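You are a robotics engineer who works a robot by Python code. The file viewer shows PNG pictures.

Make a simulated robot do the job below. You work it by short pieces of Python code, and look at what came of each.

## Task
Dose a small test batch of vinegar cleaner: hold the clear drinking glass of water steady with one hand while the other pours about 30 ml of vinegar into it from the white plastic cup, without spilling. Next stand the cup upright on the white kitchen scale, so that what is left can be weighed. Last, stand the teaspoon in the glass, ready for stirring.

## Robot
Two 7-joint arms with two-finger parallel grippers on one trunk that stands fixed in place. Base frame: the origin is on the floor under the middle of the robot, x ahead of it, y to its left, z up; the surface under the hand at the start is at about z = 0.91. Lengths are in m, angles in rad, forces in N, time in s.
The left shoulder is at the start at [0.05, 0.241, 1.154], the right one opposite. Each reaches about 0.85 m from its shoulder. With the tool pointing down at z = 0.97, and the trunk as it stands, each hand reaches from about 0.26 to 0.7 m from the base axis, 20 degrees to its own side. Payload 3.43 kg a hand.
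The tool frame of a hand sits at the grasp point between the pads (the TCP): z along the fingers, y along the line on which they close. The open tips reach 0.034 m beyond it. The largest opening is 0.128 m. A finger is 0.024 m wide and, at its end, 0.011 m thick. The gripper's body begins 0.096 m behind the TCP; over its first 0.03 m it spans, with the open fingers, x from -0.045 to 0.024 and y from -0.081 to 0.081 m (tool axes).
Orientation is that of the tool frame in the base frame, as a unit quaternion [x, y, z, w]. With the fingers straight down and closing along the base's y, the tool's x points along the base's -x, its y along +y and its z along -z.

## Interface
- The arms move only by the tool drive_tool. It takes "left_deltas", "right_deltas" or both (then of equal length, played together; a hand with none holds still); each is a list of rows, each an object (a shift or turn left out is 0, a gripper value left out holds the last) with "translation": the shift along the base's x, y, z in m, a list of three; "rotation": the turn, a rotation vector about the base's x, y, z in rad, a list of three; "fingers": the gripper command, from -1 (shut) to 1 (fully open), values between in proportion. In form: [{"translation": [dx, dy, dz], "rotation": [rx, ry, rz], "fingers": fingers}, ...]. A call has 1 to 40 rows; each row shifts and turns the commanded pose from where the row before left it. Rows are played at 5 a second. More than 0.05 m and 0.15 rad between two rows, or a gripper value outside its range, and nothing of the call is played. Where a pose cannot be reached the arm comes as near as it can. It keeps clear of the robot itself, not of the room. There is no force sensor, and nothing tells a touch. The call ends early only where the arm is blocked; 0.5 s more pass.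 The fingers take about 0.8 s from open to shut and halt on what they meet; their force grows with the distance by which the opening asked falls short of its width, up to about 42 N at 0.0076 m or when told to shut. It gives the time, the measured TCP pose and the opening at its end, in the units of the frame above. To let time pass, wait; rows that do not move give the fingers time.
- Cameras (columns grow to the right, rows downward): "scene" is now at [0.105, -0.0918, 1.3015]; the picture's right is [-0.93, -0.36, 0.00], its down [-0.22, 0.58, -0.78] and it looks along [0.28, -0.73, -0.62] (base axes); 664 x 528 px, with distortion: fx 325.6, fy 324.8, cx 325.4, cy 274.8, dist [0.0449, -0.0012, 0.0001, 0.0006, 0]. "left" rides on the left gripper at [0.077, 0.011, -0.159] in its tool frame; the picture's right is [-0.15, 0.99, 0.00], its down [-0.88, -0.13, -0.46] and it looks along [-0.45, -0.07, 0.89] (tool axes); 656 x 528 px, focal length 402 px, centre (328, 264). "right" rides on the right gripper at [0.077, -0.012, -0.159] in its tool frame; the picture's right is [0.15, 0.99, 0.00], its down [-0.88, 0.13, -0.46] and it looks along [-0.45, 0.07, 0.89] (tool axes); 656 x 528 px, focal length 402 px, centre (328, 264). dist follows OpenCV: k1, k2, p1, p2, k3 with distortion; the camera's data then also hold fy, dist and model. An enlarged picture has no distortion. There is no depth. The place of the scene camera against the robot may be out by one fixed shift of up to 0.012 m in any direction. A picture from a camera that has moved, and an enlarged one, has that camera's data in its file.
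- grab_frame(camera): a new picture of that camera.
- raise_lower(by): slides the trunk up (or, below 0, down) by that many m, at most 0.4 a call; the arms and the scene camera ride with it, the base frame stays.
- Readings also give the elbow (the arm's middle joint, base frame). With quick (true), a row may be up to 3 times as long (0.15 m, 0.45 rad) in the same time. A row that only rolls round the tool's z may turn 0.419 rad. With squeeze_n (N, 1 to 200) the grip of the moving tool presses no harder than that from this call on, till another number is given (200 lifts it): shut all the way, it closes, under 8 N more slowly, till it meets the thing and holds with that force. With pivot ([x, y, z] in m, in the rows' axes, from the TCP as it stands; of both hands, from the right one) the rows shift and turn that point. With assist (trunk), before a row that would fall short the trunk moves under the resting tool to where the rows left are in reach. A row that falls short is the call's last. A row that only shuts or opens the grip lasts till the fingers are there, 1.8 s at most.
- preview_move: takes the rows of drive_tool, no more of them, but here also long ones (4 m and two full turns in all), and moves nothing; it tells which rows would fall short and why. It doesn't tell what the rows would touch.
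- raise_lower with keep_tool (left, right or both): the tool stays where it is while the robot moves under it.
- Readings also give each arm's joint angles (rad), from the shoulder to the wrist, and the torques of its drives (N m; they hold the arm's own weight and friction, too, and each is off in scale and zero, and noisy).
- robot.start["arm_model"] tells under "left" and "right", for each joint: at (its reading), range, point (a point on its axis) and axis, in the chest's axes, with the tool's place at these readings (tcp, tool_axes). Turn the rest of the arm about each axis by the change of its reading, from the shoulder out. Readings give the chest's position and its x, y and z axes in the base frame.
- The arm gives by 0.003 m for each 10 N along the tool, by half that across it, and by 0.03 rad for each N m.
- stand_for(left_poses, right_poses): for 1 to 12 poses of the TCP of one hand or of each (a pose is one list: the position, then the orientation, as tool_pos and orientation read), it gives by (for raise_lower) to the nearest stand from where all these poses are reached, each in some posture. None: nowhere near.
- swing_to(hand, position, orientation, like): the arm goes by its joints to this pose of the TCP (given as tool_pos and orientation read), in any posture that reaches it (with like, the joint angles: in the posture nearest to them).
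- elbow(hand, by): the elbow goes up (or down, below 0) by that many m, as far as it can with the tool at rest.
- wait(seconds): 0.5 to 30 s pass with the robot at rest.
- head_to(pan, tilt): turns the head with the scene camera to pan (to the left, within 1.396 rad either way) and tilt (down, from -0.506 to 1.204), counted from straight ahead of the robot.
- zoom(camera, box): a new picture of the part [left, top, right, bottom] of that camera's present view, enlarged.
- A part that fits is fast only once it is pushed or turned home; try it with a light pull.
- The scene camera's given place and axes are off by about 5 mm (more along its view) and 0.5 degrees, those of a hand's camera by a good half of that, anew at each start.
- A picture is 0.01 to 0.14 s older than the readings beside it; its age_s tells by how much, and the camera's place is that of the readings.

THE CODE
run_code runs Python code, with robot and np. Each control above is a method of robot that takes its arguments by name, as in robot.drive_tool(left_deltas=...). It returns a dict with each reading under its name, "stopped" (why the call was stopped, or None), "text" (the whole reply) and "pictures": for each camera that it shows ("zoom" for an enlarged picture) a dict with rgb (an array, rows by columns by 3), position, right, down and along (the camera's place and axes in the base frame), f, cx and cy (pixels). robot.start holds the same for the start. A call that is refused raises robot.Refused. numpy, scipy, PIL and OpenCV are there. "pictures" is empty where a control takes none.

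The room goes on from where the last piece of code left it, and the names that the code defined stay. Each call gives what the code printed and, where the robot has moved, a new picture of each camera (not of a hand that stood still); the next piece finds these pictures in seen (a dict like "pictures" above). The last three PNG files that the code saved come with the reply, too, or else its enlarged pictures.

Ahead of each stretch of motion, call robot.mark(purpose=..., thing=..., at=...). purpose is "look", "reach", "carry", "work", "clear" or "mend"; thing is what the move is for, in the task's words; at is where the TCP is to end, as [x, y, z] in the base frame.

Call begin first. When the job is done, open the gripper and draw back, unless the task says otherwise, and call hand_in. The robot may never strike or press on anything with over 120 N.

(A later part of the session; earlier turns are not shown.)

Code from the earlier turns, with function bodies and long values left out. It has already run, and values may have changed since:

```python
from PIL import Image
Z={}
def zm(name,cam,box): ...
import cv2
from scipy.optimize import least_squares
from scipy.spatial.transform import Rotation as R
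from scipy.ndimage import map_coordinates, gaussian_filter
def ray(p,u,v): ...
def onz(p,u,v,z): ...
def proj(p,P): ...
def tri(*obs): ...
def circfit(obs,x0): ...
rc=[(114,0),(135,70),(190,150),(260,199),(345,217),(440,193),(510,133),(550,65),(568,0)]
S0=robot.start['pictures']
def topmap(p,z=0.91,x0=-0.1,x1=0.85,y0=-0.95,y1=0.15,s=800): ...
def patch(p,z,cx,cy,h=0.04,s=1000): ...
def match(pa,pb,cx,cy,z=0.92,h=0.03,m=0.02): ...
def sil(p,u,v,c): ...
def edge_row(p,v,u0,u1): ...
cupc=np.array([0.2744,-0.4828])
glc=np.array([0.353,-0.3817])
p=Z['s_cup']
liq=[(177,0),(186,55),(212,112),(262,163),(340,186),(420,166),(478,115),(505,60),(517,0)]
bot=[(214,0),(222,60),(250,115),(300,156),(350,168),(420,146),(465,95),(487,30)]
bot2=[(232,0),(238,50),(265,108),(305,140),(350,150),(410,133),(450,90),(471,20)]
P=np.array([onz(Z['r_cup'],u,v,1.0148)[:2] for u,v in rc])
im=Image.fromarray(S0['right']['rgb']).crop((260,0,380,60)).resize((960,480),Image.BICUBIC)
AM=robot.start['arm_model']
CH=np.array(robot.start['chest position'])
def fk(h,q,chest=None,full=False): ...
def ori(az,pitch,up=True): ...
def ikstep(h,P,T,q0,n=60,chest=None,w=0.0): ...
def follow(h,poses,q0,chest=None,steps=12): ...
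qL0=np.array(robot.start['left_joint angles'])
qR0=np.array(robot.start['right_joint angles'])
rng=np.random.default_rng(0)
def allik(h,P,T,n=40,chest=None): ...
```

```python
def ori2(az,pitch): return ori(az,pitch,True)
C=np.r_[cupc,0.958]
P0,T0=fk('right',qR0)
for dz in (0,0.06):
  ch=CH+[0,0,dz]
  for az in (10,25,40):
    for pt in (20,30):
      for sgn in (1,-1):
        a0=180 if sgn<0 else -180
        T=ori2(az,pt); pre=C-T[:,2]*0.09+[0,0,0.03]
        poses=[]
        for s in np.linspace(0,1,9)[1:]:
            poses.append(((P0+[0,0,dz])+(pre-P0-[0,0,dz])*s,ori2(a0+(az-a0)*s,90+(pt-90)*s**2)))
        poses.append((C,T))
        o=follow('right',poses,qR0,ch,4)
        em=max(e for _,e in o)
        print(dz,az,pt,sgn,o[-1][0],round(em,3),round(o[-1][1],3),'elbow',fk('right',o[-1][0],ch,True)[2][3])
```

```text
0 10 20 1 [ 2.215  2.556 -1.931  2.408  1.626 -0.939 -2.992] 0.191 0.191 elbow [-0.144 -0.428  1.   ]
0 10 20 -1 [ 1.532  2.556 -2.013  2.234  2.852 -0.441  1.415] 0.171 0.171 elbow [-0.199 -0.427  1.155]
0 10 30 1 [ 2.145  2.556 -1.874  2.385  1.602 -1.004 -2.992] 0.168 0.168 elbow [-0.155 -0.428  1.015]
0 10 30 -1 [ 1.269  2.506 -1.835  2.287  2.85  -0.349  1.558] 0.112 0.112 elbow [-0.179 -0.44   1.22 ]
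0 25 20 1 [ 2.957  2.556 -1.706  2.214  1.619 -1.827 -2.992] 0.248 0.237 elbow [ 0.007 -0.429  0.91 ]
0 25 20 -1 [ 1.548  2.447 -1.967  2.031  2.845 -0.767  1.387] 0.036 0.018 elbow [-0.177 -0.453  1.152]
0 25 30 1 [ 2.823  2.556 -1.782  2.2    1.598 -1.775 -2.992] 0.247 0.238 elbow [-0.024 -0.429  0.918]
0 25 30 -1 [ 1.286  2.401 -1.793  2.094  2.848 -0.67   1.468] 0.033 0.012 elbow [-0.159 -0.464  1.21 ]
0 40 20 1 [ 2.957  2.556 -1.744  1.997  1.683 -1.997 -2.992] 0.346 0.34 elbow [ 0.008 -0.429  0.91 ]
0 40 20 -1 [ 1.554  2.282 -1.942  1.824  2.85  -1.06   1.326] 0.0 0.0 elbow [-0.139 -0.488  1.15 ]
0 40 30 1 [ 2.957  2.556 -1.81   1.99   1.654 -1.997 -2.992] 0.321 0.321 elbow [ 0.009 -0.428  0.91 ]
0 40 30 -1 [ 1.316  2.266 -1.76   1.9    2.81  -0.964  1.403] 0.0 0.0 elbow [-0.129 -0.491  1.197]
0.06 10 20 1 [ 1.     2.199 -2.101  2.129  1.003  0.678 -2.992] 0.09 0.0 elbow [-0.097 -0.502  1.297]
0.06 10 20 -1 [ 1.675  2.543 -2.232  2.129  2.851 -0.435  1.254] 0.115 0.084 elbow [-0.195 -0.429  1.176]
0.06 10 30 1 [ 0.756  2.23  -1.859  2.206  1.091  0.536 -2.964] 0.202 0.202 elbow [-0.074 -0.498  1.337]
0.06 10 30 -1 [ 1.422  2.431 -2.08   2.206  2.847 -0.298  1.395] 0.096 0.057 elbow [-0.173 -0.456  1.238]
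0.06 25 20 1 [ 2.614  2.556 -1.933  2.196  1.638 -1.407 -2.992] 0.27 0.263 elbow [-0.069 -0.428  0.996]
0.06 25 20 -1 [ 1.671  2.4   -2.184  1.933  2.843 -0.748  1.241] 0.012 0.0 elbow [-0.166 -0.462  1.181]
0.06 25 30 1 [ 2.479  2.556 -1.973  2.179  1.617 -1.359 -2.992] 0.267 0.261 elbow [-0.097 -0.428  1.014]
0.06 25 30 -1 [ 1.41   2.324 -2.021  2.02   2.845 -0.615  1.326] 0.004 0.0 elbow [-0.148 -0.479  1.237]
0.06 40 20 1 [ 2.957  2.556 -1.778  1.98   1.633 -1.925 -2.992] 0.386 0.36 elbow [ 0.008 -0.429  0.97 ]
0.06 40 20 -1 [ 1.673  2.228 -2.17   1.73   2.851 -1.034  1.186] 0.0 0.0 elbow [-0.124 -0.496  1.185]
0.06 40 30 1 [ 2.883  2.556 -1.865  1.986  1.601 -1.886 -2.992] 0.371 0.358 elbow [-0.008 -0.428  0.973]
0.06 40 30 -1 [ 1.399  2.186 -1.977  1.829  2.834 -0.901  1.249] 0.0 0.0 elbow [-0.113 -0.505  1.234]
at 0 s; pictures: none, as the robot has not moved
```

```python
def margin(h,q):
    r=np.array(AM[h]['range']); return float(np.min(np.r_[q-r[:,0],r[:,1]-q]))
for dz in (0,0.06):
  ch=CH+[0,0,dz]
  for up,pt in ((True,20),(True,30),(False,42)):
    for az in (0,15,30):
        S=allik('right',C,ori(az,pt,up),50,ch)
        S=[q for q in S if fk('right',q,ch,True)[2][3][2]>1.0]
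        S.sort(key=lambda q:-min(margin('right',q),0.3)+0.02*np.linalg.norm(q-qR0))
        print(dz,up,pt,az,len(S))
        seenf=set()
        for q in S:
            fam=(q[1]>1.57,q[5]>0,q[6]>0)
            if fam in seenf: continue
            seenf.add(fam)
            print('     ',q,'m',round(margin('right',q),2),'d',round(np.linalg.norm(q-qR0),2),'elbow',fk('right',q,ch,True)[2][3])
```

```text
-0.255  2.235 -1.371  1.962 -2.009 -1.411  0.197] m 0.33 d 4.73 elbow [ 0.098 -0.497  1.323]
      [ 0.695  2.222 -1.732  1.962  0.588  0.961 -2.537] m 0.34 d 4.86 elbow [-0.063 -0.499  1.284]
      [-0.961  0.537  1.19   1.962 -0.941  1.2   -1.244] m 0.19 d 5.15 elbow [-0.157 -0.415  1.001]
      [ 2.074  0.727  1.964  1.962 -1.637 -1.985  0.05 ] m 0.02 d 5.11 elbow [ 0.246 -0.461  1.253]
0 True 30 0 27
      [-0.271  2.454 -1.398  2.413 -1.45  -1.203  0.036] m 0.1 d 4.36 elbow [ 0.114 -0.453  1.372]
      [ 2.513  0.624  1.839  2.412 -1.359 -1.497  0.086] m 0.1 d 5.21 elbow [ 0.195 -0.437  1.346]
      [ 1.003  2.491 -1.807  2.412  1.08   0.21  -2.832] m 0.07 d 4.68 elbow [-0.151 -0.444  1.276]
      [-1.078  0.344  1.23   2.412 -1.579  0.836 -0.475] m 0.07 d 5.42 elbow [-0.199 -0.363  1.013]
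0 True 30 15 33
      [ 0.378  2.38  -1.584  2.224 -2.097 -0.762  0.358] m 0.19 d 5.08 elbow [-0.028 -0.469  1.35 ]
      [ 0.204  2.382 -1.53   2.224  1.16   0.878 -2.863] m 0.14 d 4.72 elbow [ 0.008 -0.469  1.361]
      [ 2.069  0.554  1.878  2.224 -1.429 -1.902  0.143] m 0.11 d 5.03 elbow [ 0.275 -0.42   1.27 ]
      [-1.114  0.475  1.262  2.224 -1.22   0.954 -0.855] m 0.04 d 5.21 elbow [-0.187 -0.399  1.031]
0 True 30 30 31
      [ 0.729  2.305 -1.626  2.029  0.357  0.781 -2.275] m 0.26 d 4.67 elbow [-0.08  -0.484  1.297]
      [-0.093  2.344 -1.386  2.029 -2.123 -1.155  0.33 ] m 0.22 d 4.89 elbow [ 0.072 -0.476  1.355]
      [-1.092  0.621  1.259  2.029 -1.022  1.159 -1.112] m 0.06 d 5.16 elbow [-0.161 -0.437  1.038]
      [-1.142  0.634  1.261  2.029  2.156 -1.122  2.003] m 0.01 d 3.09 elbow [-0.165 -0.44   1.049]
0 False 42 0 30
      [-1.077  0.509  1.322  2.431  1.452 -1.072 -0.21 ] m 0.07 d 2.79 elbow [-0.178 -0.409  1.026]
      [ 1.09   2.5   -1.618  2.431  1.828 -0.231 -0.303] m 0.07 d 3.2 elbow [-0.16  -0.442  1.263]
      [ 0.736  2.5   -1.523  2.431  0.842  0.098  0.77 ] m 0.07 d 3.54 elbow [-0.108 -0.442  1.33 ]
      [1.819 0.243 1.785 2.431 2.002 1.959 0.49 ] m 0.05 d 5.18 elbow [ 0.338 -0.334  1.223]
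0 False 42 15 26
      [2.367 0.442 1.825 2.266 1.568 1.479 0.262] m 0.25 d 5.01 elbow [ 0.244 -0.391  1.345]
      [ 1.2    2.449 -1.629  2.266  2.362 -0.501 -1.013] m 0.12 d 3.2 elbow [-0.161 -0.454  1.235]
      [ 0.836  2.445 -1.537  2.266 -0.086  0.375  1.506] m 0.12 d 4.33 elbow [-0.117 -0.455  1.305]
      [-1.141  0.598  1.35   2.266  1.753 -1.095 -0.587] m 0.01 d 2.67 elbow [-0.171 -0.431  1.048]
0 False 42 30 30
      [2.229 0.461 1.832 2.095 1.442 1.642 0.202] m 0.36 d 5.04 elbow [ 0.266 -0.396  1.315]
      [-0.952  0.676  1.315  2.094  1.856 -1.371 -0.842] m 0.2 d 2.47 elbow [-0.134 -0.45   1.017]
      [ 0.955  2.35  -1.533  2.095 -0.308  0.672  1.553] m 0.22 d 4.62 elbow [-0.116 -0.475  1.272]
      [ 1.74   2.39  -1.744  2.094  2.108 -1.043 -0.994] m 0.18 d 3.31 elbow [-0.16  -0.467  1.115]
0.06 True 20 0 31
      [ 0.008  2.039 -1.565  2.252 -1.488 -1.218 -0.227] m 0.26 d 4.45 elbow [ 0.049 -0.526  1.336]
      [ 2.343  0.992  2.072  2.252 -1.311 -1.632 -0.155] m 0.26 d 5.01 elbow [ 0.167 -0.51   1.315]
      [ 0.182  2.043 -1.679  2.252  1.62   1.137  2.909] m 0.09 d 4.83 elbow [ 0.025 -0.526  1.335]
      [-1.138  0.288  0.923  2.251  1.92  -0.487  2.05 ] m 0.01 d 3.53 elbow [-0.211 -0.344  1.08 ]
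      [2.436 1.018 2.022 2.251 1.805 1.575 2.973] m 0.03 d 5.75 elbow [ 0.152 -0.514  1.321]
      [-1.141  0.29   0.922  2.252 -1.218  0.484 -1.093] m 0.01 d 5.05 elbow [-0.211 -0.345  1.081]
      [ 1.608  2.556 -2.291  2.252  0.267  0.21  -2.415] m 0.01 d 5.12 elbow [-0.2   -0.425  1.192]
      [ 1.604  2.553 -2.292  2.251 -2.852 -0.212  0.705] m 0.01 d 6.42 elbow [-0.199 -0.425  1.193]
0.06 True 20 15 26
      [-0.63   2.118 -1.18   2.065 -1.619 -1.505 -0.057] m 0.45 d 4.34 elbow [ 0.142 -0.515  1.327]
      [ 0.604  2.09  -1.886  2.065 -2.042 -0.908  0.11 ] m 0.45 d 5.13 elbow [-0.033 -0.519  1.324]
      [ 2.54   1.03   1.947  2.065 -1.628 -1.488 -0.056] m 0.43 d 5.27 elbow [ 0.137 -0.516  1.328]
      [ 1.604  2.459 -2.212  2.065 -0.145  0.527 -2.017] m 0.11 d 5.18 elbow [-0.18  -0.449  1.195]
      [-1.142  0.441  0.979  2.065  2.245 -0.748  1.747] m 0.01 d 3.11 elbow [-0.194 -0.388  1.09 ]
      [-1.14   0.44   0.979  2.065 -0.899  0.749 -1.392] m 0.01 d 4.96 elbow [-0.194 -0.388  1.09 ]
0.06 True 20 30 24
      [-0.882  0.489  1.048  1.866  2.137 -1.204  1.759] m 0.27 d 2.85 elbow [-0.149 -0.402  1.038]
      [-0.783  2.143 -1.082  1.866 -1.804 -1.591  0.037] m 0.37 d 4.45 elbow [ 0.164 -0.511  1.316]
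      [ 1.263  2.178 -2.097  1.866  0.217  0.834 -2.341] m 0.39 d 5.12 elbow [-0.108 -0.505  1.254]
      [-0.785  0.44   1.082  1.866 -1.095  1.293 -1.328] m 0.37 d 5.31 elbow [-0.137 -0.389  1.014]
      [ 1.818  0.786  2.176  1.866 -1.518 -1.997 -0.001] m 0.01 d 4.95 elbow [ 0.254 -0.472  1.254]
0.06 True 30 0 40
      [-0.902  0.213  1.072  2.324  1.459 -0.9    2.48 ] m 0.19 d 3.77 elbow [-0.179 -0.324  1.021]
      [-0.708  2.3   -1.141  2.324 -1.28  -1.446 -0.069] m 0.19 d 4.09 elbow [ 0.181 -0.484  1.355]
      [ 2.299  0.797  2.051  2.324 -1.241 -1.546 -0.037] m 0.19 d 5.01 elbow [ 0.208 -0.475  1.343]
      [ 1.341  2.429 -2.111  2.324  0.884  0.094 -2.853] m 0.14 d 4.92 elbow [-0.17  -0.456  1.255]
      [ 1.375  2.445 -2.119  2.324 -2.538 -0.073  0.557] m 0.12 d 6.07 elbow [-0.175 -0.453  1.248]
      [ 0.756  2.237 -1.893  2.324  1.559  0.536  2.925] m 0.08 d 4.69 elbow [-0.076 -0.496  1.338]
      [ 1.798  0.563  2.155  2.324  2.125  1.967 -2.978] m 0.02 d 5.95 elbow [ 0.299 -0.42   1.261]
      [2.922 0.944 1.77  2.324 1.753 1.125 2.992] m 0.01 d 5.72 elbow [ 0.09  -0.503  1.375]
0.06 True 30 15 29
      [-0.149  2.188 -1.402  2.145 -1.753 -1.064  0.037] m 0.37 d 4.59 elbow [ 0.077 -0.505  1.375]
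      [ 0.947  2.254 -1.918  2.145  0.667  0.481 -2.617] m 0.31 d 4.78 elbow [-0.101 -0.493  1.314]
      [ 2.699  0.912  1.872  2.145 -1.648 -1.247  0.011] m 0.27 d 5.41 elbow [ 0.13  -0.498  1.37 ]
      [-1.141  0.474  1.065  2.146 -1.202  0.813 -1.045] m 0.01 d 5.12 elbow [-0.19  -0.398  1.094]
0.06 True 30 30 30
      [-0.585  2.237 -1.181  1.957 -1.862 -1.351  0.101] m 0.33 d 4.55 elbow [ 0.154 -0.496  1.358]
      [ 0.693  2.142 -1.74   1.957  0.509  0.763 -2.518] m 0.42 d 4.77 elbow [-0.049 -0.512  1.328]
      [-0.849  0.507  1.113  1.957 -1.221  1.275 -1.171] m 0.3 d 5.34 elbow [-0.141 -0.407  1.034]
      [ 2.466  0.88   1.987  1.957 -1.818 -1.412  0.084] m 0.5 d 5.42 elbow [ 0.171 -0.491  1.352]
0.06 False 42 0 35
      [-1.008  0.418  1.104  2.374  1.317 -0.991 -0.334] m 0.14 d 2.82 elbow [-0.179 -0.383  1.059]
      [-0.197  2.364 -1.288  2.374  1.797  0.84  -0.039] m 0.14 d 3.43 elbow [ 0.096 -0.472  1.416]
      [ 1.216  2.383 -1.884  2.374  1.257 -0.163  0.09 ] m 0.14 d 3.54 elbow [-0.151 -0.468  1.282]
      [2.073 0.479 2.04  2.374 1.996 1.578 0.22 ] m 0.14 d 4.97 elbow [ 0.288 -0.4    1.335]
      [ 1.752  2.556 -2.02   2.374  1.375 -0.617 -0.216] m 0.01 d 3.68 elbow [-0.193 -0.427  1.161]
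      [ 2.957  0.78   1.849  2.374  1.796  0.831 -0.042] m 0.01 d 4.83 elbow [ 0.093 -0.472  1.416]
      [ 1.752  2.556 -2.02   2.374 -1.767  0.616  2.926] m 0.01 d 6.48 elbow [-0.193 -0.427  1.161]
0.06 False 42 15 33
      [-0.76   0.414  1.164  2.215  1.499 -1.333 -0.7  ] m 0.3 d 2.65 elbow [-0.135 -0.382  1.008]
      [ 0.366  2.279 -1.509  2.215  1.04   0.478  0.366] m 0.29 d 3.49 elbow [-0.016 -0.489  1.389]
      [1.891 0.456 1.99  2.215 1.853 1.773 0.199] m 0.23 d 4.99 elbow [ 0.309 -0.394  1.291]
      [ 1.329  2.367 -1.877  2.215  2.232 -0.413 -1.048] m 0.2 d 3.45 elbow [-0.154 -0.471  1.258]
0.06 False 42 30 31
      [-0.744  0.544  1.153  2.048  1.673 -1.452 -0.944] m 0.41 d 2.5 elbow [-0.118 -0.417  1.02 ]
      [ 1.255  2.263 -1.812  2.048  2.554 -0.638 -1.483] m 0.3 d 3.42 elbow [-0.126 -0.492  1.266]
      [ 0.027  2.262 -1.331  2.048  0.88   0.773  0.427] m 0.3 d 3.59 elbow [ 0.049 -0.492  1.397]
      [-0.795  0.563  1.149  2.048 -1.44   1.404  2.192] m 0.36 d 5.83 elbow [-0.125 -0.422  1.031]
at 0 s; pictures: none, as the robot has not moved
```

```python
def rot(ax,deg): ax=np.array(ax,float); return R.from_rotvec(ax/np.linalg.norm(ax)*np.radians(deg)).as_matrix()
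# scale corners
zs=0.932
print('scale', [onz(S0['right'],u,v,zs) for u,v in ((302,98),(52,95),(166,208))])
zz=robot.zoom(camera='scene',box=[180,180,380,350])['pictures']['zoom'];Z['s_all']=zz
print('scale s',[onz(zz,u,v,zs) for u,v in ((298,297),(220,135),(430,90),(546,238))])
print('jar',[onz(S0['scene'],u,v,0.916) for u,v in ((379,226),(392,242),(412,251),(428,252))], onz(S0['scene'],610,190,0.916))
def best(h,P,T,q,ch,n=25):
    # slide along self-motion to best margin, staying near q
    r=np.array(AM[h]['range']);mid=r.mean(1);hw=(r[:,1]-r[:,0])/2
    q,e=ikstep(h,P,T,q,80,ch)
    for _ in range(n):
        p,t,pts,axs=fk(h,q,ch,True);J=np.r_[np.cross(axs,p-pts).T,axs.T];N=np.linalg.svd(J)[2][-1]
        g=np.exp(-(q-r[:,0])/0.25)-np.exp(-(r[:,1]-q)/0.25)
        q,e=ikstep(h,P,T,q+N*np.clip(N@g*0.3,-.05,.05),30,ch)
    return q,e
for dz in (0,0.06):
  ch=CH+[0,0,dz]
  for az in (20,30):
    T=ori(az,20); q=np.array([-0.882,0.489,1.048,1.866,2.137,-1.204,1.759])
    Tp=ori(5,20)
    seq=[('high',C-T[:,2]*0.07+[0,0,0.12],ori(az,30)),('pre',C-T[:,2]*0.08,T),('grasp',C,T),('lift',np.array([0.33,-0.49,1.0]),ori(10,20)),('pour0',np.array([0.38,-0.48,1.0]),Tp),
     ('pour',np.array([0.373,-0.452,1.04]),rot([1,0.2,0],-62)@Tp),('back',np.array([0.38,-0.5,1.01]),Tp),('scale',np.array([0.39,-0.63,0.975]),ori(0,20)),('out',np.array([0.31,-0.63,1.02]),ori(0,25)),
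     ('up',np.array([0.36,-0.6,1.12]),ori(-10,50)),('spoon',np.array([0.53,-0.605,0.952]),ori(-30,80)),('sp up',np.array([0.5,-0.55,1.12]),ori(-50,100)),('mid',np.array([0.42,-0.45,1.18]),ori(-90,125)),('ins',np.array([0.36,-0.38,1.04]),ori(-130,145))]
    print('dz',dz,'az',az)
    for nm,P,TT in seq:
        if nm!='high': q=follow('right',[(P,TT)],q,ch,6)[-1][0]
        q,e=best('right',P,TT,q,ch)
        print('  %6s'%nm,q,'m %.2f e %.3f'%(margin('right',q),e),fk('right',q,ch,True)[2][3])
```

```text
scale [array([ 0.36 , -0.49 ,  0.932]), array([ 0.396, -0.753,  0.932]), array([ 0.507, -0.638,  0.932])]
scale s [array([ 0.364, -0.486,  0.932]), array([ 0.51 , -0.635,  0.932]), array([ 0.392, -0.756,  0.932]), array([ 0.246, -0.596,  0.932])]
jar [array([ 0.227, -0.763,  0.916]), array([ 0.184, -0.705,  0.916]), array([ 0.138, -0.686,  0.916]), array([ 0.106, -0.694,  0.916])] [-0.308 -1.165  0.916]
dz 0 az 20
    high [-0.795  0.641  1.805  2.085  2.061 -1.664  2.577] m 0.34 e 0.000 [-0.123 -0.442  0.991]
     pre [-0.688  0.295  1.525  2.018  2.001 -1.57   2.128] m 0.44 e 0.000 [-0.134 -0.35   0.929]
   grasp [-0.596  0.298  1.297  2.099  1.827 -1.408  2.173] m 0.41 e 0.000 [-0.109 -0.35   0.91 ]
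    lift [-0.494  0.385  1.232  2.235  1.578 -1.268  2.515] m 0.28 e 0.000 [-0.077 -0.375  0.904]
   pour0 [-0.262  0.351  1.071  2.284  1.266 -1.315  2.662] m 0.23 e 0.000 [-0.015 -0.364  0.876]
    pour [-0.475  0.166  0.917  2.503  0.972 -0.787  1.798] m 0.01 e 0.021 [-0.078 -0.308  0.879]
    back [-0.233  0.405  1.107  2.225  1.298 -1.349  2.653] m 0.29 e 0.000 [-0.006 -0.379  0.882]
   scale [-0.205  0.573  1.129  1.765  1.373 -1.242  2.398] m 0.60 e 0.000 [ 0.007 -0.424  0.907]
     out [-0.438  0.632  1.389  1.875  1.517 -1.396  2.512] m 0.49 e 0.000 [-0.048 -0.44   0.937]
      up [ 0.288  1.061  0.899  1.855  1.062 -1.997  2.992] m 0.01 e 0.037 [ 0.101 -0.519  1.026]
   spoon [ 1.332  0.286  1.001  0.934 -0.889 -1.757  2.641] m 0.25 e 0.000 [ 0.337 -0.344  1.095]
   sp up [ 1.932  0.375  1.421  0.428 -1.699 -1.997  2.992] m 0.01 e 0.056 [ 0.312 -0.373  1.256]
     mid [ 2.124  0.165  1.58   0.989 -1.924 -1.997  2.992] m 0.01 e 0.217 [ 0.307 -0.311  1.313]
     ins [ 2.065  0.039  1.815  2.094 -1.655 -1.997  2.992] m 0.01 e 0.130 [ 0.324 -0.272  1.296]
dz 0 az 30
    high [-0.797  0.744  1.745  1.919  2.129 -1.746  2.425] m 0.26 e 0.000 [-0.106 -0.465  1.006]
     pre [-0.722  0.453  1.463  1.839  2.093 -1.65   2.011] m 0.36 e 0.000 [-0.127 -0.394  0.95 ]
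   grasp [-0.621  0.427  1.259  1.962  1.95  -1.49   2.061] m 0.52 e 0.000 [-0.105 -0.386  0.927]
    lift [-0.507  0.389  1.23   2.235  1.584 -1.255  2.515] m 0.28 e 0.000 [-0.08  -0.376  0.906]
   pour0 [-0.266  0.353  1.07   2.284  1.267 -1.311  2.663] m 0.23 e 0.000 [-0.016 -0.364  0.877]
    pour [-0.476  0.167  0.916  2.503  0.972 -0.786  1.799] m 0.01 e 0.021 [-0.078 -0.308  0.879]
    back [-0.233  0.405  1.107  2.225  1.298 -1.349  2.653] m 0.29 e 0.000 [-0.006 -0.379  0.882]
   scale [-0.205  0.574  1.129  1.765  1.373 -1.242  2.398] m 0.60 e 0.000 [ 0.007 -0.424  0.907]
     out [-0.438  0.632  1.389  1.875  1.517 -1.396  2.512] m 0.49 e 0.000 [-0.048 -0.44   0.937]
      up [ 0.288  1.061  0.899  1.855  1.062 -1.997  2.992] m 0.01 e 0.037 [ 0.101 -0.519  1.026]
   spoon [ 1.332  0.286  1.001  0.934 -0.889 -1.757  2.641] m 0.25 e 0.000 [ 0.337 -0.344  1.095]
   sp up [ 1.932  0.375  1.421  0.428 -1.699 -1.997  2.992] m 0.01 e 0.056 [ 0.312 -0.373  1.256]
     mid [ 2.124  0.165  1.58   0.989 -1.924 -1.997  2.992] m 0.01 e 0.217 [ 0.307 -0.311  1.313]
     ins [ 2.065  0.039  1.815  2.094 -1.655 -1.997  2.992] m 0.01 e 0.130 [ 0.324 -0.272  1.296]
dz 0.06 az 20
    high [-0.755  0.496  1.659  2.11   1.978 -1.625  2.421] m 0.38 e 0.000 [-0.132 -0.406  1.024]
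     pre [-0.677  0.219  1.406  1.94   1.941 -1.538  1.947] m 0.47 e 0.000 [-0.135 -0.327  0.979]
   grasp [-0.594  0.224  1.191  2.     1.789 -1.368  1.986] m 0.51 e 0.000 [-0.111 -0.328  0.963]
    lift [-0.507  0.269  1.134  2.159  1.556 -1.203  2.317] m 0.35 e 0.000 [-0.086 -0.341  0.953]
   pour0 [-0.372  0.259  0.989  2.206  1.286 -1.141  2.485] m 0.31 e 0.000 [-0.047 -0.336  0.935]
    pour [-0.601  0.107  0.785  2.426  1.059 -0.543  1.581] m 0.09 e 0.000 [-0.112 -0.288  0.953]
    back [-0.355  0.317  1.027  2.157  1.325 -1.169  2.486] m 0.36 e 0.000 [-0.041 -0.354  0.939]
   scale [-0.26   0.508  1.065  1.682  1.43  -1.123  2.243] m 0.76 e 0.000 [-0.008 -0.407  0.958]
     out [-0.439  0.524  1.307  1.833  1.503 -1.315  2.365] m 0.64 e 0.000 [-0.056 -0.413  0.978]
      up [ 0.151  0.9    0.978  1.933  0.985 -1.997  2.992] m 0.01 e 0.001 [ 0.088 -0.494  1.038]
   spoon [ 1.215  0.275  1.037  0.934 -0.816 -1.67   2.655] m 0.34 e 0.000 [ 0.329 -0.342  1.121]
   sp up [ 1.784  0.328  1.36   0.572 -1.57  -1.983  2.992] m 0.01 e 0.030 [ 0.329 -0.359  1.279]
     mid [ 2.018  0.125  1.616  1.169 -1.882 -1.997  2.992] m 0.01 e 0.165 [ 0.325 -0.299  1.345]
     ins [ 1.992  0.113  1.966  2.094 -1.571 -1.945  2.992] m 0.01 e 0.101 [ 0.332 -0.294  1.332]
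dz 0.06 az 30
    high [-0.773  0.615  1.606  1.943  2.058 -1.7    2.274] m 0.31 e 0.000 [-0.12  -0.436  1.042]
     pre [-0.711  0.391  1.343  1.763  2.036 -1.618  1.839] m 0.39 e 0.000 [-0.129 -0.377  1.   ]
   grasp [-0.617  0.364  1.149  1.866  1.906 -1.456  1.885] m 0.54 e 0.000 [-0.107 -0.368  0.978]
    lift [-0.521  0.276  1.129  2.159  1.564 -1.187  2.317] m 0.35 e 0.000 [-0.089 -0.343  0.955]
   pour0 [-0.377  0.262  0.987  2.206  1.288 -1.136  2.486] m 0.31 e 0.000 [-0.049 -0.337  0.936]
    pour [-0.603  0.109  0.784  2.426  1.058 -0.542  1.583] m 0.09 e 0.000 [-0.112 -0.288  0.953]
    back [-0.355  0.317  1.027  2.157  1.325 -1.168  2.486] m 0.36 e 0.000 [-0.041 -0.354  0.939]
   scale [-0.261  0.509  1.065  1.682  1.43  -1.122  2.243] m 0.76 e 0.000 [-0.008 -0.407  0.958]
     out [-0.439  0.524  1.307  1.833  1.503 -1.315  2.365] m 0.64 e 0.000 [-0.056 -0.413  0.978]
      up [ 0.151  0.9    0.978  1.933  0.985 -1.997  2.992] m 0.01 e 0.001 [ 0.088 -0.494  1.038]
   spoon [ 1.215  0.275  1.037  0.934 -0.816 -1.67   2.655] m 0.34 e 0.000 [ 0.329 -0.342  1.121]
   sp up [ 1.784  0.328  1.36   0.572 -1.57  -1.983  2.992] m 0.01 e 0.030 [ 0.329 -0.359  1.279]
     mid [ 2.018  0.125  1.616  1.169 -1.882 -1.997  2.992] m 0.01 e 0.165 [ 0.325 -0.299  1.345]
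     ins [ 1.992  0.113  1.966  2.094 -1.571 -1.945  2.992] m 0.01 e 0.101 [ 0.332 -0.294  1.332]
at 0 s; pictures: 009_zoom.png
```

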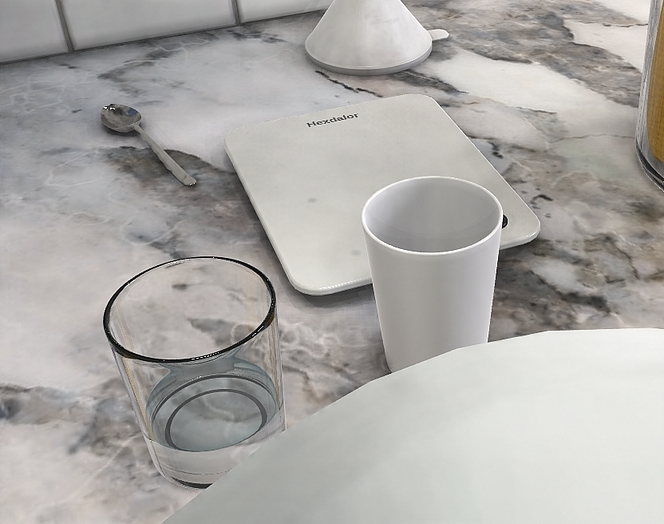

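```python
for dz in (0,):
  ch=CH+[0,0,dz]
  for az in (20,25):
    T=ori(az,20); q=np.array([0,2.2,-1.4,2.05,-1.8,-1.15,0.1])
    Tp=ori(az,20)
    seq=[('high',C-T[:,2]*0.06+[0,0,0.11],ori(az,25)),('pre',C-T[:,2]*0.04+[0,0,0.03],T),('grasp',C,T),('lift',np.array([0.33,-0.49,1.0]),Tp),('pour0',np.array([0.40,-0.47,1.0]),Tp),
     ('pour',np.array([0.388,-0.443,1.04]),rot(Tp[:,2],-66)@Tp),('back',np.array([0.40,-0.5,1.01]),Tp),('scale',np.array([0.378,-0.62,0.975]),ori(0,20)),('out',np.array([0.31,-0.62,1.04]),ori(0,25)),
     ('up',np.array([0.38,-0.6,1.12]),ori(-10,50)),('spoon',np.array([0.53,-0.605,0.952]),ori(-30,80)),('sp up',np.array([0.5,-0.55,1.10]),ori(-50,90)),('mid',np.array([0.42,-0.45,1.16]),ori(-90,120)),('ins',np.array([0.36,-0.38,1.04]),ori(-130,145))]
    print('dz',dz,'az',az)
    for nm,P,TT in seq:
        if nm!='high': q=follow('right',[(P,TT)],q,ch,6)[-1][0]
        q,e=best('right',P,TT,q,ch)
        print('  %6s'%nm,q,'m %.2f e %.3f'%(margin('right',q),e),fk('right',q,ch,True)[2][3])
qg=np.array([-0.1,2.3,-1.2,2.1,-1.7,-1.3,0.1]);qg,e=ikstep('right',C-T[:,2]*0.06+[0,0,0.11],ori(22,25),qg)
print(qg,e)
for s in np.linspace(0,1,9):
    q=qR0+(qg-qR0)*s;P,T_,pts,_=fk('right',q,None,True);print(round(s,2),P,'z',T_[:,2],'x',T_[:,0],'elbow',pts[3],'wrist',pts[5])
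```

```text
dz 0 az 20
    high [-0.64   2.556 -1.723  2.105 -1.857 -1.997  0.269] m 0.01 e 0.027 [ 0.195 -0.429  1.354]
     pre [-0.115  2.375 -1.608  2.098 -1.976 -1.458  0.211] m 0.19 e 0.000 [ 0.073 -0.47   1.362]
   grasp [ 0.038  2.244 -1.53   2.099 -1.959 -1.207  0.172] m 0.32 e 0.000 [ 0.044 -0.496  1.332]
    lift [ 0.239  2.318 -1.389  2.09  -2.036 -0.959  0.419] m 0.25 e 0.000 [ 0.007 -0.482  1.346]
   pour0 [ 0.351  2.182 -1.192  2.077 -2.033 -0.648  0.483] m 0.38 e 0.000 [ 0.001 -0.505  1.309]
    pour [ 0.6    2.277 -1.24   2.214 -2.2   -0.492 -0.484] m 0.29 e 0.000 [-0.05  -0.489  1.312]
    back [ 0.325  2.195 -1.185  1.976 -2.125 -0.718  0.615] m 0.37 e 0.000 [ 0.004 -0.503  1.314]
   scale [ 0.453  2.112 -1.403  1.821 -1.871 -0.656  0.478] m 0.45 e 0.000 [-0.01  -0.517  1.284]
     out [ 0.417  2.423 -1.452  1.922 -2.086 -0.751  0.77 ] m 0.14 e 0.000 [-0.037 -0.46   1.356]
      up [ 0.117  2.556 -0.897  1.829 -2.852 -0.557  2.108] m 0.01 e 0.073 [ 0.033 -0.425  1.404]
   spoon [-0.992  2.556 -0.523  0.947 -2.852 -0.983  2.881] m 0.01 e 0.059 [ 0.271 -0.421  1.278]
   sp up [-0.802  2.556 -0.879  1.106 -2.598 -1.385  2.992] m 0.01 e 0.202 [ 0.238 -0.425  1.319]
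     mid [-1.142  2.556 -1.681  1.892 -2.103 -1.997  2.992] m 0.01 e 0.393 [ 0.274 -0.429  1.259]
     ins [-0.647  2.556 -1.091  2.221 -1.8   -1.545  2.992] m 0.01 e 0.119 [ 0.207 -0.427  1.347]
dz 0 az 25
    high [-0.618  2.556 -1.692  2.02  -1.903 -1.997  0.276] m 0.01 e 0.018 [ 0.191 -0.429  1.357]
     pre [-0.103  2.353 -1.581  2.018 -2.053 -1.47   0.257] m 0.21 e 0.000 [ 0.071 -0.475  1.357]
   grasp [ 0.033  2.228 -1.504  2.031 -2.053 -1.229  0.231] m 0.34 e 0.000 [ 0.045 -0.498  1.328]
    lift [ 0.2    2.294 -1.358  2.016 -2.128 -1.025  0.481] m 0.27 e 0.000 [ 0.016 -0.486  1.342]
   pour0 [ 0.26   2.176 -1.141  2.001 -2.141 -0.751  0.574] m 0.39 e 0.000 [ 0.016 -0.506  1.312]
    pour [ 0.485  2.275 -1.188  2.141 -2.272 -0.626 -0.426] m 0.29 e 0.000 [-0.031 -0.489  1.323]
    back [ 0.216  2.189 -1.131  1.896 -2.191 -0.838  0.669] m 0.38 e 0.000 [ 0.023 -0.504  1.317]
   scale [ 0.411  2.116 -1.385  1.821 -1.846 -0.678  0.468] m 0.45 e 0.000 [-0.004 -0.516  1.288]
     out [ 0.404  2.424 -1.451  1.922 -2.074 -0.76   0.763] m 0.14 e 0.000 [-0.035 -0.46   1.358]
      up [ 0.117  2.556 -0.897  1.829 -2.852 -0.557  2.108] m 0.01 e 0.073 [ 0.033 -0.425  1.404]
   spoon [-0.992  2.556 -0.523  0.947 -2.852 -0.983  2.881] m 0.01 e 0.059 [ 0.271 -0.421  1.278]
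   sp up [-0.802  2.556 -0.879  1.106 -2.598 -1.385  2.992] m 0.01 e 0.202 [ 0.238 -0.425  1.319]
     mid [-1.142  2.556 -1.681  1.892 -2.103 -1.997  2.992] m 0.01 e 0.393 [ 0.274 -0.429  1.259]
     ins [-0.647  2.556 -1.091  2.221 -1.8   -1.545  2.992] m 0.01 e 0.119 [ 0.207 -0.427  1.347]
[-0.632  2.556 -1.707  2.061 -1.869 -1.997  0.28 ] 0.02196516056077691
0.0 [ 0.395 -0.457  1.236] z [-0.001  0.001 -1.   ] x [-1.     0.001  0.001] elbow [ 0.113 -0.456  1.369] wrist [ 0.396 -0.458  1.472]
0.12 [ 0.345 -0.604  1.196] z [-0.342 -0.519 -0.783] x [-0.933  0.285  0.219] elbow [ 0.127 -0.454  1.367] wrist [ 0.426 -0.481  1.381]
0.25 [ 0.291 -0.703  1.239] z [-0.56  -0.8   -0.217] x [-0.819  0.494  0.293] elbow [ 0.138 -0.452  1.364] wrist [ 0.423 -0.514  1.29 ]
0.38 [ 0.285 -0.737  1.31 ] z [-0.443 -0.793  0.419] x [-0.746  0.585  0.319] elbow [ 0.149 -0.45   1.362] wrist [ 0.389 -0.55   1.211]
0.5 [ 0.326 -0.722  1.343] z [-0.011 -0.587  0.81 ] x [-0.705  0.579  0.41 ] elbow [ 0.158 -0.447  1.359] wrist [ 0.329 -0.583  1.152]
0.62 [ 0.373 -0.682  1.307] z [ 0.519 -0.314  0.795] x [-0.607  0.519  0.601] elbow [ 0.167 -0.444  1.357] wrist [ 0.251 -0.608  1.12 ]
0.75 [ 0.377 -0.634  1.218] z [ 0.896 -0.066  0.44 ] x [-0.373  0.428  0.824] elbow [ 0.176 -0.44   1.356] wrist [ 0.166 -0.619  1.114]
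0.88 [ 0.317 -0.579  1.126] z [ 0.99   0.139 -0.038] x [-0.005  0.296  0.955] elbow [ 0.184 -0.435  1.356] wrist [ 0.084 -0.612  1.134]
1.0 [ 0.214 -0.509  1.076] z [ 0.849  0.329 -0.413] x [0.4   0.109 0.91 ] elbow [ 0.194 -0.429  1.355] wrist [ 0.014 -0.587  1.173]
at 0 s; pictures: none, as the robot has not moved
```

```python
def cur(h,r=None):
    r=r or LAST
    return np.array(r[h+'_tool_pos'],float),R.from_quat(r[h+'_orientation']).as_matrix()
LAST=robot.start
def rows_from(P0,T0,poses,fingers=None):
    rows=[]
    for i,(P,T) in enumerate(poses):
        r={'translation':[float(a) for a in P-P0],'rotation':[float(a) for a in R.from_matrix(T@T0.T).as_rotvec()]}
        if fingers is not None: r['fingers']=float(fingers[i] if np.ndim(fingers) else fingers)
        rows.append(r);P0,T0=P,T
    return rows
for az,pt in ((20,35),(30,35),(30,42)):
    T=ori(az,pt,False)
    poses=[(C-T[:,2]*0.08+[0,0,0.06],ori(az,pt+10,False)),(C,T),(np.array([0.33,-0.49,1.0]),T),(np.array([0.40,-0.47,1.0]),T),(np.array([0.388,-0.443,1.04]),rot(T[:,2],-78)@T),(np.array([0.40,-0.5,1.01]),T),(np.array([0.378,-0.62,0.975]),ori(0,pt,False))]
    r=robot.preview_move(right_deltas=rows_from(*cur('right'),poses));print(az,pt,r['text'])
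print({k:v for k,v in r.items() if k!='text'})
for az in (-75,-85,-100):
    T=ori(az,20);G=np.r_[glc,0.96]
    r=robot.preview_move(left_deltas=rows_from(*cur('left'),[(G-T[:,2]*0.1+[0,0,0.03],T),(G,T)]));print(az,r['text'])
```

```text
20 35 every row is in reach
30 35 every row is in reach
30 42 every row is in reach
{'stopped': None, 'every row is in reach': '', 'pictures': {}}
-75 left hand would fall short: row 2 (row 2: the arm would meet the robot's body; short by 0.028 m and 0.0 rad; no clear posture reaches the last pose from here; it does with the tool turned by [-0.244, -0.07, 0.0] rad about the base axes; with assist the robot looks for a place from which the rows are in reach)
-85 left hand would fall short: row 2 (row 2: the arm would meet the robot's body; short by 0.01 m and 0.0 rad; another posture of the arm reaches the last pose; with assist the robot looks for a place from which the rows are in reach)
-100 left hand would fall short: row 2 (row 2: the arm would meet the robot's body; short by 0.005 m and 0.0 rad; the last pose is in reach with the trunk moved by -0.05 m; with assist the robot looks for a place from which the rows are in reach)
at 0 s; pictures: scene
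```

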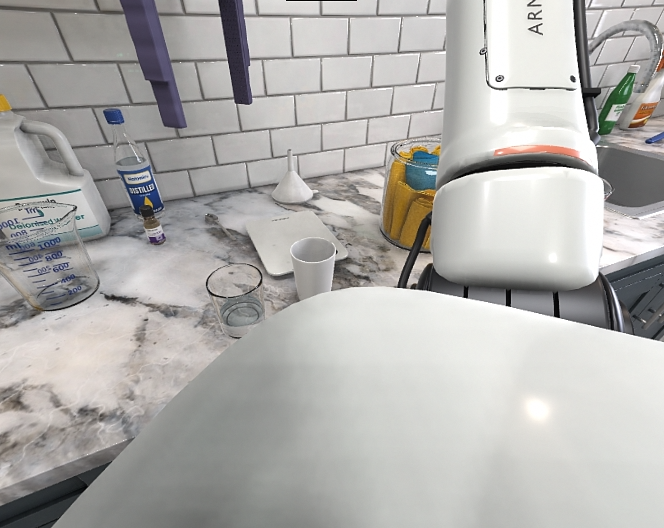

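```python
for az in (-65,-80,-90,-100,-110,-120):
  for pt in (10,15,20,30):
    T=ori(az,pt);G=np.r_[glc,0.965]
    r=robot.preview_move(left_deltas=rows_from(*cur('left'),[(G-T[:,2]*0.1+[0,0,0.03],T),(G,T)]));print(az,pt,r['text'].replace('with assist the robot looks for a place from which the rows are in reach','')[:230])
```

```text
-65 10 left hand would fall short: row 2 (row 2: the arm would meet the robot's body; short by 0.033 m and 0.0 rad; no clear posture reaches the last pose from here; it does with the tool turned by [-0.175, -0.052, -0.175] rad about the 
-65 15 left hand would fall short: row 2 (row 2: the arm would meet the robot's body; short by 0.06 m and 0.0 rad; no clear posture reaches the last pose from here; it does with the tool turned by [-0.192, -0.035, -0.175] rad about the b
-65 20 left hand would fall short: row 2 (row 2: the arm would meet the robot's body; short by 0.084 m and 0.0 rad; no clear posture reaches the last pose from here; it does with the tool turned by [-0.192, -0.017, -0.175] rad about the 
-65 30 left hand would fall short: row 1, 2 (row 1: the arm would meet the robot's body; short by 0.04 m and 0.244 rad; no clear posture reaches the last pose from here; it does with the tool turned by [-0.419, 0.017, -0.314] rad about t
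-80 10 every row is in reach
-80 15 every row is in reach
-80 20 left hand would fall short: row 2 (row 2: the arm would meet the robot's body; short by 0.01 m and 0.0 rad; the last pose is in reach with the trunk moved by -0.15 m; )
-80 30 left hand would fall short: row 2 (row 2: the arm would meet the robot's body; short by 0.089 m and 0.0 rad; no clear posture reaches the last pose from here; it does with the tool turned by [-0.192, 0.052, -0.157] rad about the b
-90 10 every row is in reach
-90 15 every row is in reach
-90 20 left hand would fall short: row 2 (row 2: the arm would meet the robot's body; short by 0.009 m and 0.0 rad; another posture of the arm reaches the last pose; )
-90 30 left hand would fall short: row 2 (row 2: the arm would meet the robot's body; short by 0.06 m and 0.0 rad; no clear posture reaches the last pose from here; it does with the tool turned by [-0.262, 0.0, 0.0] rad about the base ax
-100 10 every row is in reach
-100 15 every row is in reach
-100 20 left hand would fall short: row 2 (row 2: the arm would meet the robot's body; short by 0.005 m and 0.0 rad; the last pose is in reach with the trunk moved by -0.05 m; )
-100 30 left hand would fall short: row 2 (row 2: the arm would meet the robot's body; short by 0.033 m and 0.0 rad; no clear posture reaches the last pose from here; it does with the tool turned by [-0.192, -0.052, 0.157] rad about the b
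-110 10 left hand would fall short: row 2 (row 2: the arm would meet the robot's body; short by 0.025 m and 0.0 rad; no clear posture reaches the last pose from here; it does with the tool turned by [-0.017, -0.035, 0.262] rad about the b
-110 15 left hand would fall short: row 2 (row 2: the arm would meet the robot's body; short by 0.026 m and 0.0 rad; no clear posture reaches the last pose from here; it does with the tool turned by [-0.017, -0.07, 0.244] rad about the ba
-110 20 left hand would fall short: row 2 (row 2: the arm would meet the robot's body; short by 0.029 m and 0.0 rad; no clear posture reaches the last pose from here; it does with the tool turned by [-0.035, -0.087, 0.244] rad about the b
-110 30 left hand would fall short: row 2 (row 2: the arm would meet the robot's body; short by 0.051 m and 0.0 rad; no clear posture reaches the last pose from here; it does with the tool turned by [-0.209, -0.017, 0.157] rad about the b
-120 10 left hand would fall short: row 2 (row 2: the arm would meet the robot's body; short by 0.091 m and 0.0 rad; no clear posture reaches the last pose from here; it does with the tool turned by [-0.052, -0.087, 0.524] rad about the b
-120 15 left hand would fall short: row 2 (row 2: the arm would meet the robot's body; short by 0.09 m and 0.0 rad; no clear posture reaches the last pose from here; it does with the tool turned by [-0.07, -0.122, 0.506] rad about the bas
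-120 20 left hand would fall short: row 2 (row 2: the arm would meet the robot's body; short by 0.094 m and 0.0 rad; no clear posture reaches the last pose from here; it does with the tool turned by [-0.087, -0.157, 0.489] rad about the b
-120 30 left hand would fall short: row 1, 2 (row 1: the arm would meet the robot's body; short by 0.008 m and 0.035 rad; no clear posture reaches the last pose from here; it does with the tool turned by [-0.419, 0.017, 0.314] rad about t
at 0 s; pictures: scene
```

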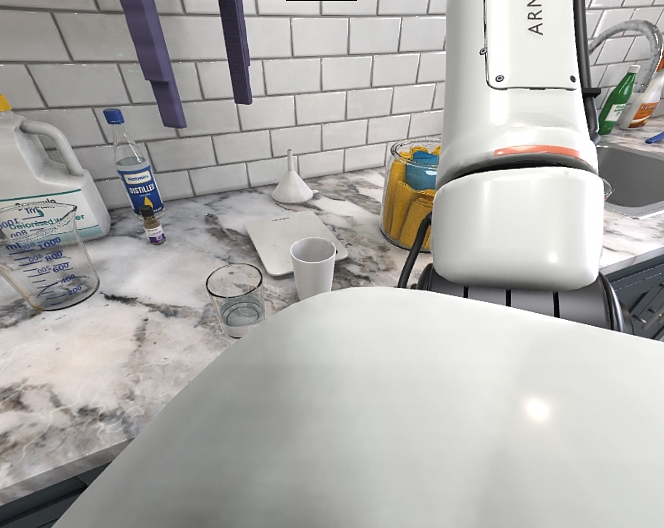

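```python
from scipy.interpolate import PchipInterpolator, CubicSpline
from scipy.spatial.transform import RotationSpline, Slerp
CMD={h:cur(h,robot.start) for h in ('left','right')}
def smooth(P0,T0,wps,v=0.04,w=0.13,n=None,ramp=3):
    Ps=np.array([P0]+[p for p,_ in wps]);Rs=R.from_matrix(np.array([T0]+[t for _,t in wps]))
    d=[max(np.linalg.norm(Ps[i+1]-Ps[i])/v,(Rs[i+1]*Rs[i].inv()).magnitude()/w,1e-3) for i in range(len(Ps)-1)]
    t=np.r_[0,np.cumsum(d)]
    fp=PchipInterpolator(t,Ps) if len(t)>2 else (lambda s:np.array([np.interp(s,t,Ps[:,k]) for k in range(3)]).T)
    fr=Slerp(t,Rs)
    ss=np.linspace(0,t[-1],400);PP=fp(ss);RR=fr(ss)
    dl=np.maximum(np.linalg.norm(np.diff(PP,axis=0),axis=1)/v,(RR[1:]*RR[:-1].inv()).magnitude()/w)+1e-9
    L=np.r_[0,np.cumsum(dl)]
    if n is None: n=max(2,int(np.ceil(L[-1]+min(ramp,L[-1])*0.9)))
    k=np.arange(n)+0.5; rr=min(ramp,n/2); sp=np.minimum(1,np.minimum(k,n-k)/rr); u=np.cumsum(sp)/sp.sum()*L[-1]
    s=np.clip(np.interp(u,L,ss),0,t[-1])
    return list(zip(fp(s),fr(s).as_matrix()))
def show(r):
    for h in ('left','right'):
        if h+'_tool_pos' in r: print(h,r[h+'_tool_pos'],r[h+'_orientation'],'gap',r[h+'_finger_gap'],'q',r[h+'_joint angles'],'elbow',r[h+'_elbow'])
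    print('t',r.get('time_s'),'stopped',r['stopped'],'chest',r.get('chest position'))
def play(h,poses,fingers=None,check=True,**kw):
    global LAST
    rows=rows_from(*cur(h),poses,fingers)
    if check:
        pv=robot.preview_move(**{h+'_deltas':rows})['text']
        if 'every row' not in pv: print('PREVIEW:',pv); return None
    r=robot.drive_tool(**{h+'_deltas':rows},**kw); LAST=r; show(r)
    P,T=cur(h); print('err',(P-poses[-1][0]).round(4),R.from_matrix(T@poses[-1][1].T).as_rotvec().round(4))
    return r
TL=ori(-90,12); GL=np.array([0.353,-0.372,0.972])
pre=GL-TL[:,2]*0.085+[0,0,0.005]
poses=smooth(*cur('left'),[(np.array([0.345,-0.21,1.08]),ori(-105,30)),(pre,TL)])
print(len(poses))
o=follow('left',poses,qL0,None,1)
for (P,T),(q,e) in list(zip(poses,o))[::3]: print(P,T[:,2],q,round(e,3))
robot.mark(purpose='reach',thing='clear drinking glass',at=GL.tolist())
r=play('left',poses)
```

```text
19
[ 0.303 -0.043  1.293] [-0.011 -0.011 -1.   ] [ 2.49   0.007 -1.49   1.148 -0.695  1.948 -1.759] 0.0
[ 0.312 -0.058  1.267] [-0.155 -0.153 -0.976] [ 2.365  0.063 -1.478  1.201 -0.642  1.822 -1.529] 0.0
[ 0.323 -0.091  1.222] [-0.28  -0.364 -0.888] [ 2.222  0.145 -1.52   1.34  -0.582  1.538 -1.282] 0.0
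[ 0.332 -0.135  1.168] [-0.32  -0.58  -0.749] [ 2.076  0.207 -1.591  1.511 -0.566  1.159 -1.074] 0.0
[ 0.341 -0.187  1.107] [-0.271 -0.77  -0.577] [ 1.924  0.214 -1.693  1.657 -0.59   0.714 -0.895] 0.0
[ 0.349 -0.249  1.037] [-0.11  -0.931 -0.348] [ 1.711  0.128 -1.825  1.736 -0.676  0.147 -0.837] 0.0
[ 0.353 -0.289  0.995] [ 0.    -0.978 -0.208] [ 1.504  0.027 -1.855  1.665 -0.749 -0.111 -0.897] 0.0
left [0.3532, -0.2896, 0.9921] [-0.55, 0.55, -0.444, -0.445] gap 0.1279 q [1.487, 0.03, -1.843, 1.662, -0.665, -0.099, -0.997] elbow [0.3582, 0.2325, 1.1222]
right [0.3963, -0.4574, 1.2371] [0.0, 1.0, 0.0, 0.0] gap 0.1279 q [-0.206, 2.349, 0.414, 1.257, 2.285, -1.876, 0.049] elbow [0.1124, -0.4545, 1.3686]
t 4.2 stopped None chest [-0.0014, -0.0002, 1.1541]
err [ 0.    -0.001 -0.003] [ 0.002  0.001 -0.001]
at 4 s; pictures: scene, left
```

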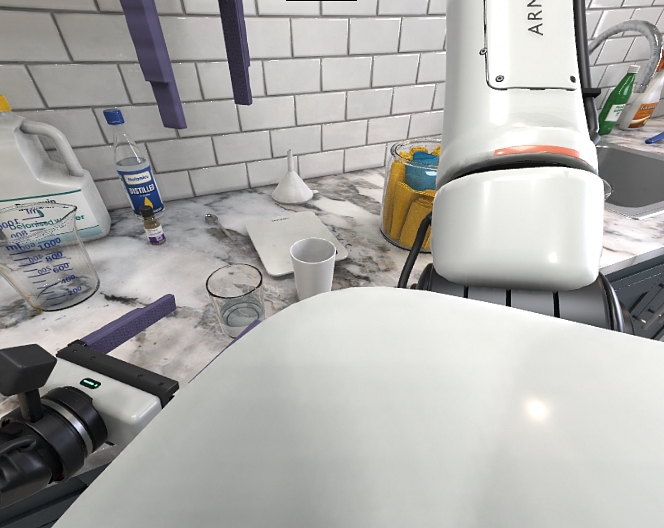

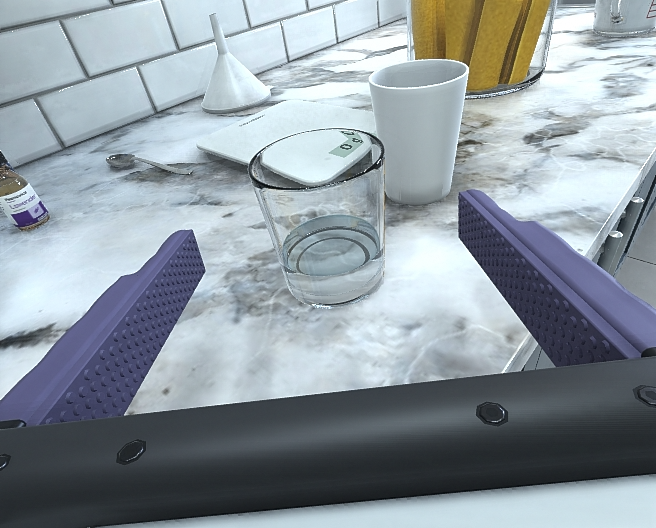

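```python
L1=seen['left'];S1=seen['scene']
zm('l1_glass','left',[230,120,410,315])
zm('l1_cup','left',[350,50,490,215])
zm('l1_spoon','left',[95,120,205,200])
```

```text
l1_glass {'position': array([ 0.341, -0.15 ,  1.102]), 'right': array([-0.989,  0.032, -0.141]), 'down': array([ 0.13 ,  0.631, -0.765]), 'along': array([ 0.065, -0.775, -0.628]), 'f': 1088.7, 'cx': 349.7, 'cy': 389.9, 'age_s': 0.046, 'rgb': (528, 656, 3)}
l1_cup {'position': array([ 0.341, -0.15 ,  1.102]), 'right': array([-0.989,  0.032, -0.141]), 'down': array([ 0.13 ,  0.631, -0.765]), 'along': array([ 0.065, -0.775, -0.628]), 'f': 1286.6, 'cx': 33.6, 'cy': 684.8, 'age_s': 0.046, 'rgb': (528, 656, 3)}
l1_spoon {'position': array([ 0.341, -0.15 ,  1.102]), 'right': array([-0.989,  0.032, -0.141]), 'down': array([ 0.13 ,  0.631, -0.765]), 'along': array([ 0.065, -0.775, -0.628]), 'f': 2397.7, 'cx': 1389.5, 'cy': 884.2, 'age_s': 0.046, 'rgb': (528, 656, 3)}
at 4 s; pictures: l1_glass.png, l1_cup.png, l1_spoon.png
```

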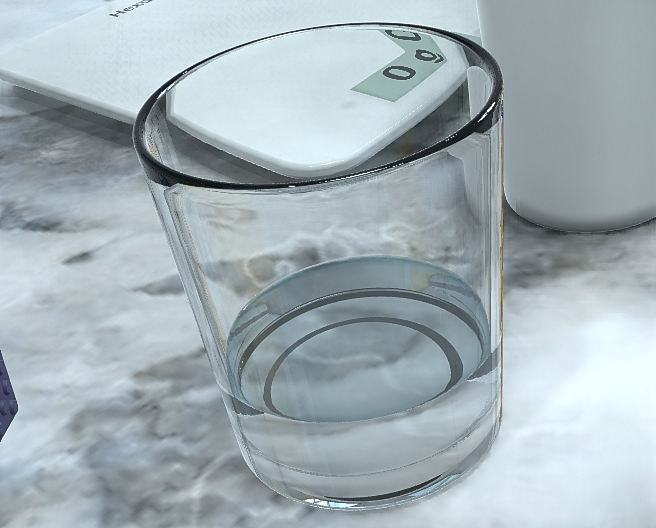

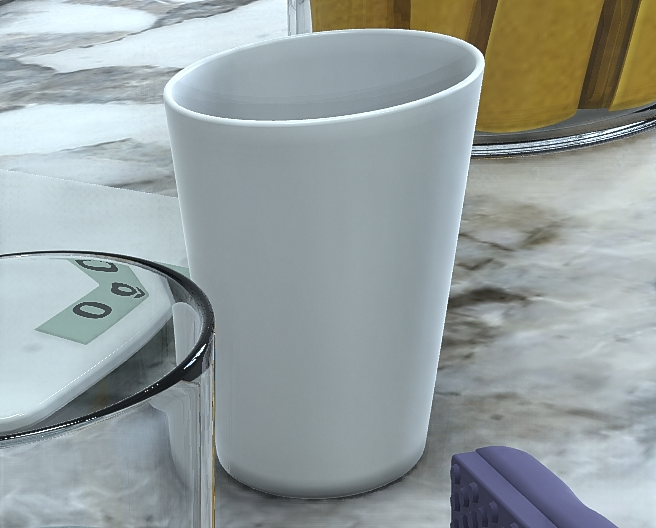

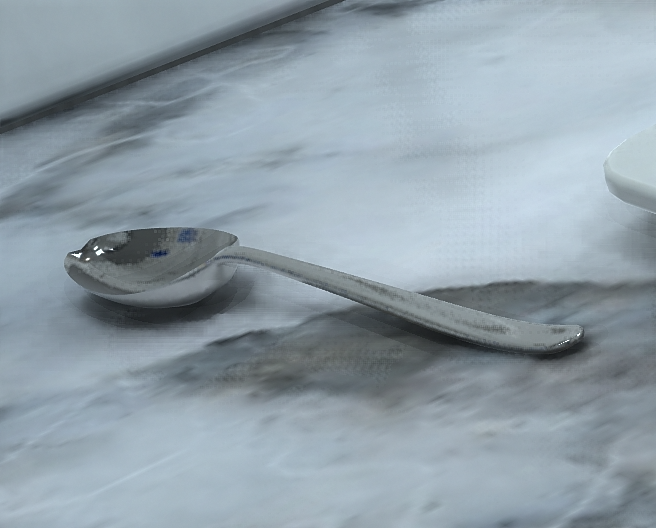

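```python
zm('l1_scale','left',[190,85,400,200])
zm('s1_hand','scene',[0,280,220,480])
zm('l1_right','left',[440,0,656,170])
```

```text
l1_scale {'position': array([ 0.341, -0.15 ,  1.102]), 'right': array([-0.989,  0.032, -0.141]), 'down': array([ 0.13 ,  0.631, -0.765]), 'along': array([ 0.065, -0.775, -0.628]), 'f': 1256.0, 'cx': 431.1, 'cy': 643.5, 'age_s': 0.046, 'rgb': (528, 656, 3)}
s1_hand {'position': array([ 0.105, -0.092,  1.302]), 'right': array([-0.934, -0.356,  0.   ]), 'down': array([-0.221,  0.581, -0.783]), 'along': array([ 0.279, -0.732, -0.621]), 'f': 867.8, 'cx': 887.0, 'cy': -13.3, 'age_s': 0.033, 'rgb': (524, 664, 3)}
l1_right {'position': array([ 0.341, -0.15 ,  1.102]), 'right': array([-0.989,  0.032, -0.141]), 'down': array([ 0.13 ,  0.631, -0.765]), 'along': array([ 0.065, -0.775, -0.628]), 'f': 1221.1, 'cx': -340.1, 'cy': 801.8, 'age_s': 0.046, 'rgb': (528, 656, 3)}
at 4 s; pictures: l1_scale.png, s1_hand.png, l1_right.png
```

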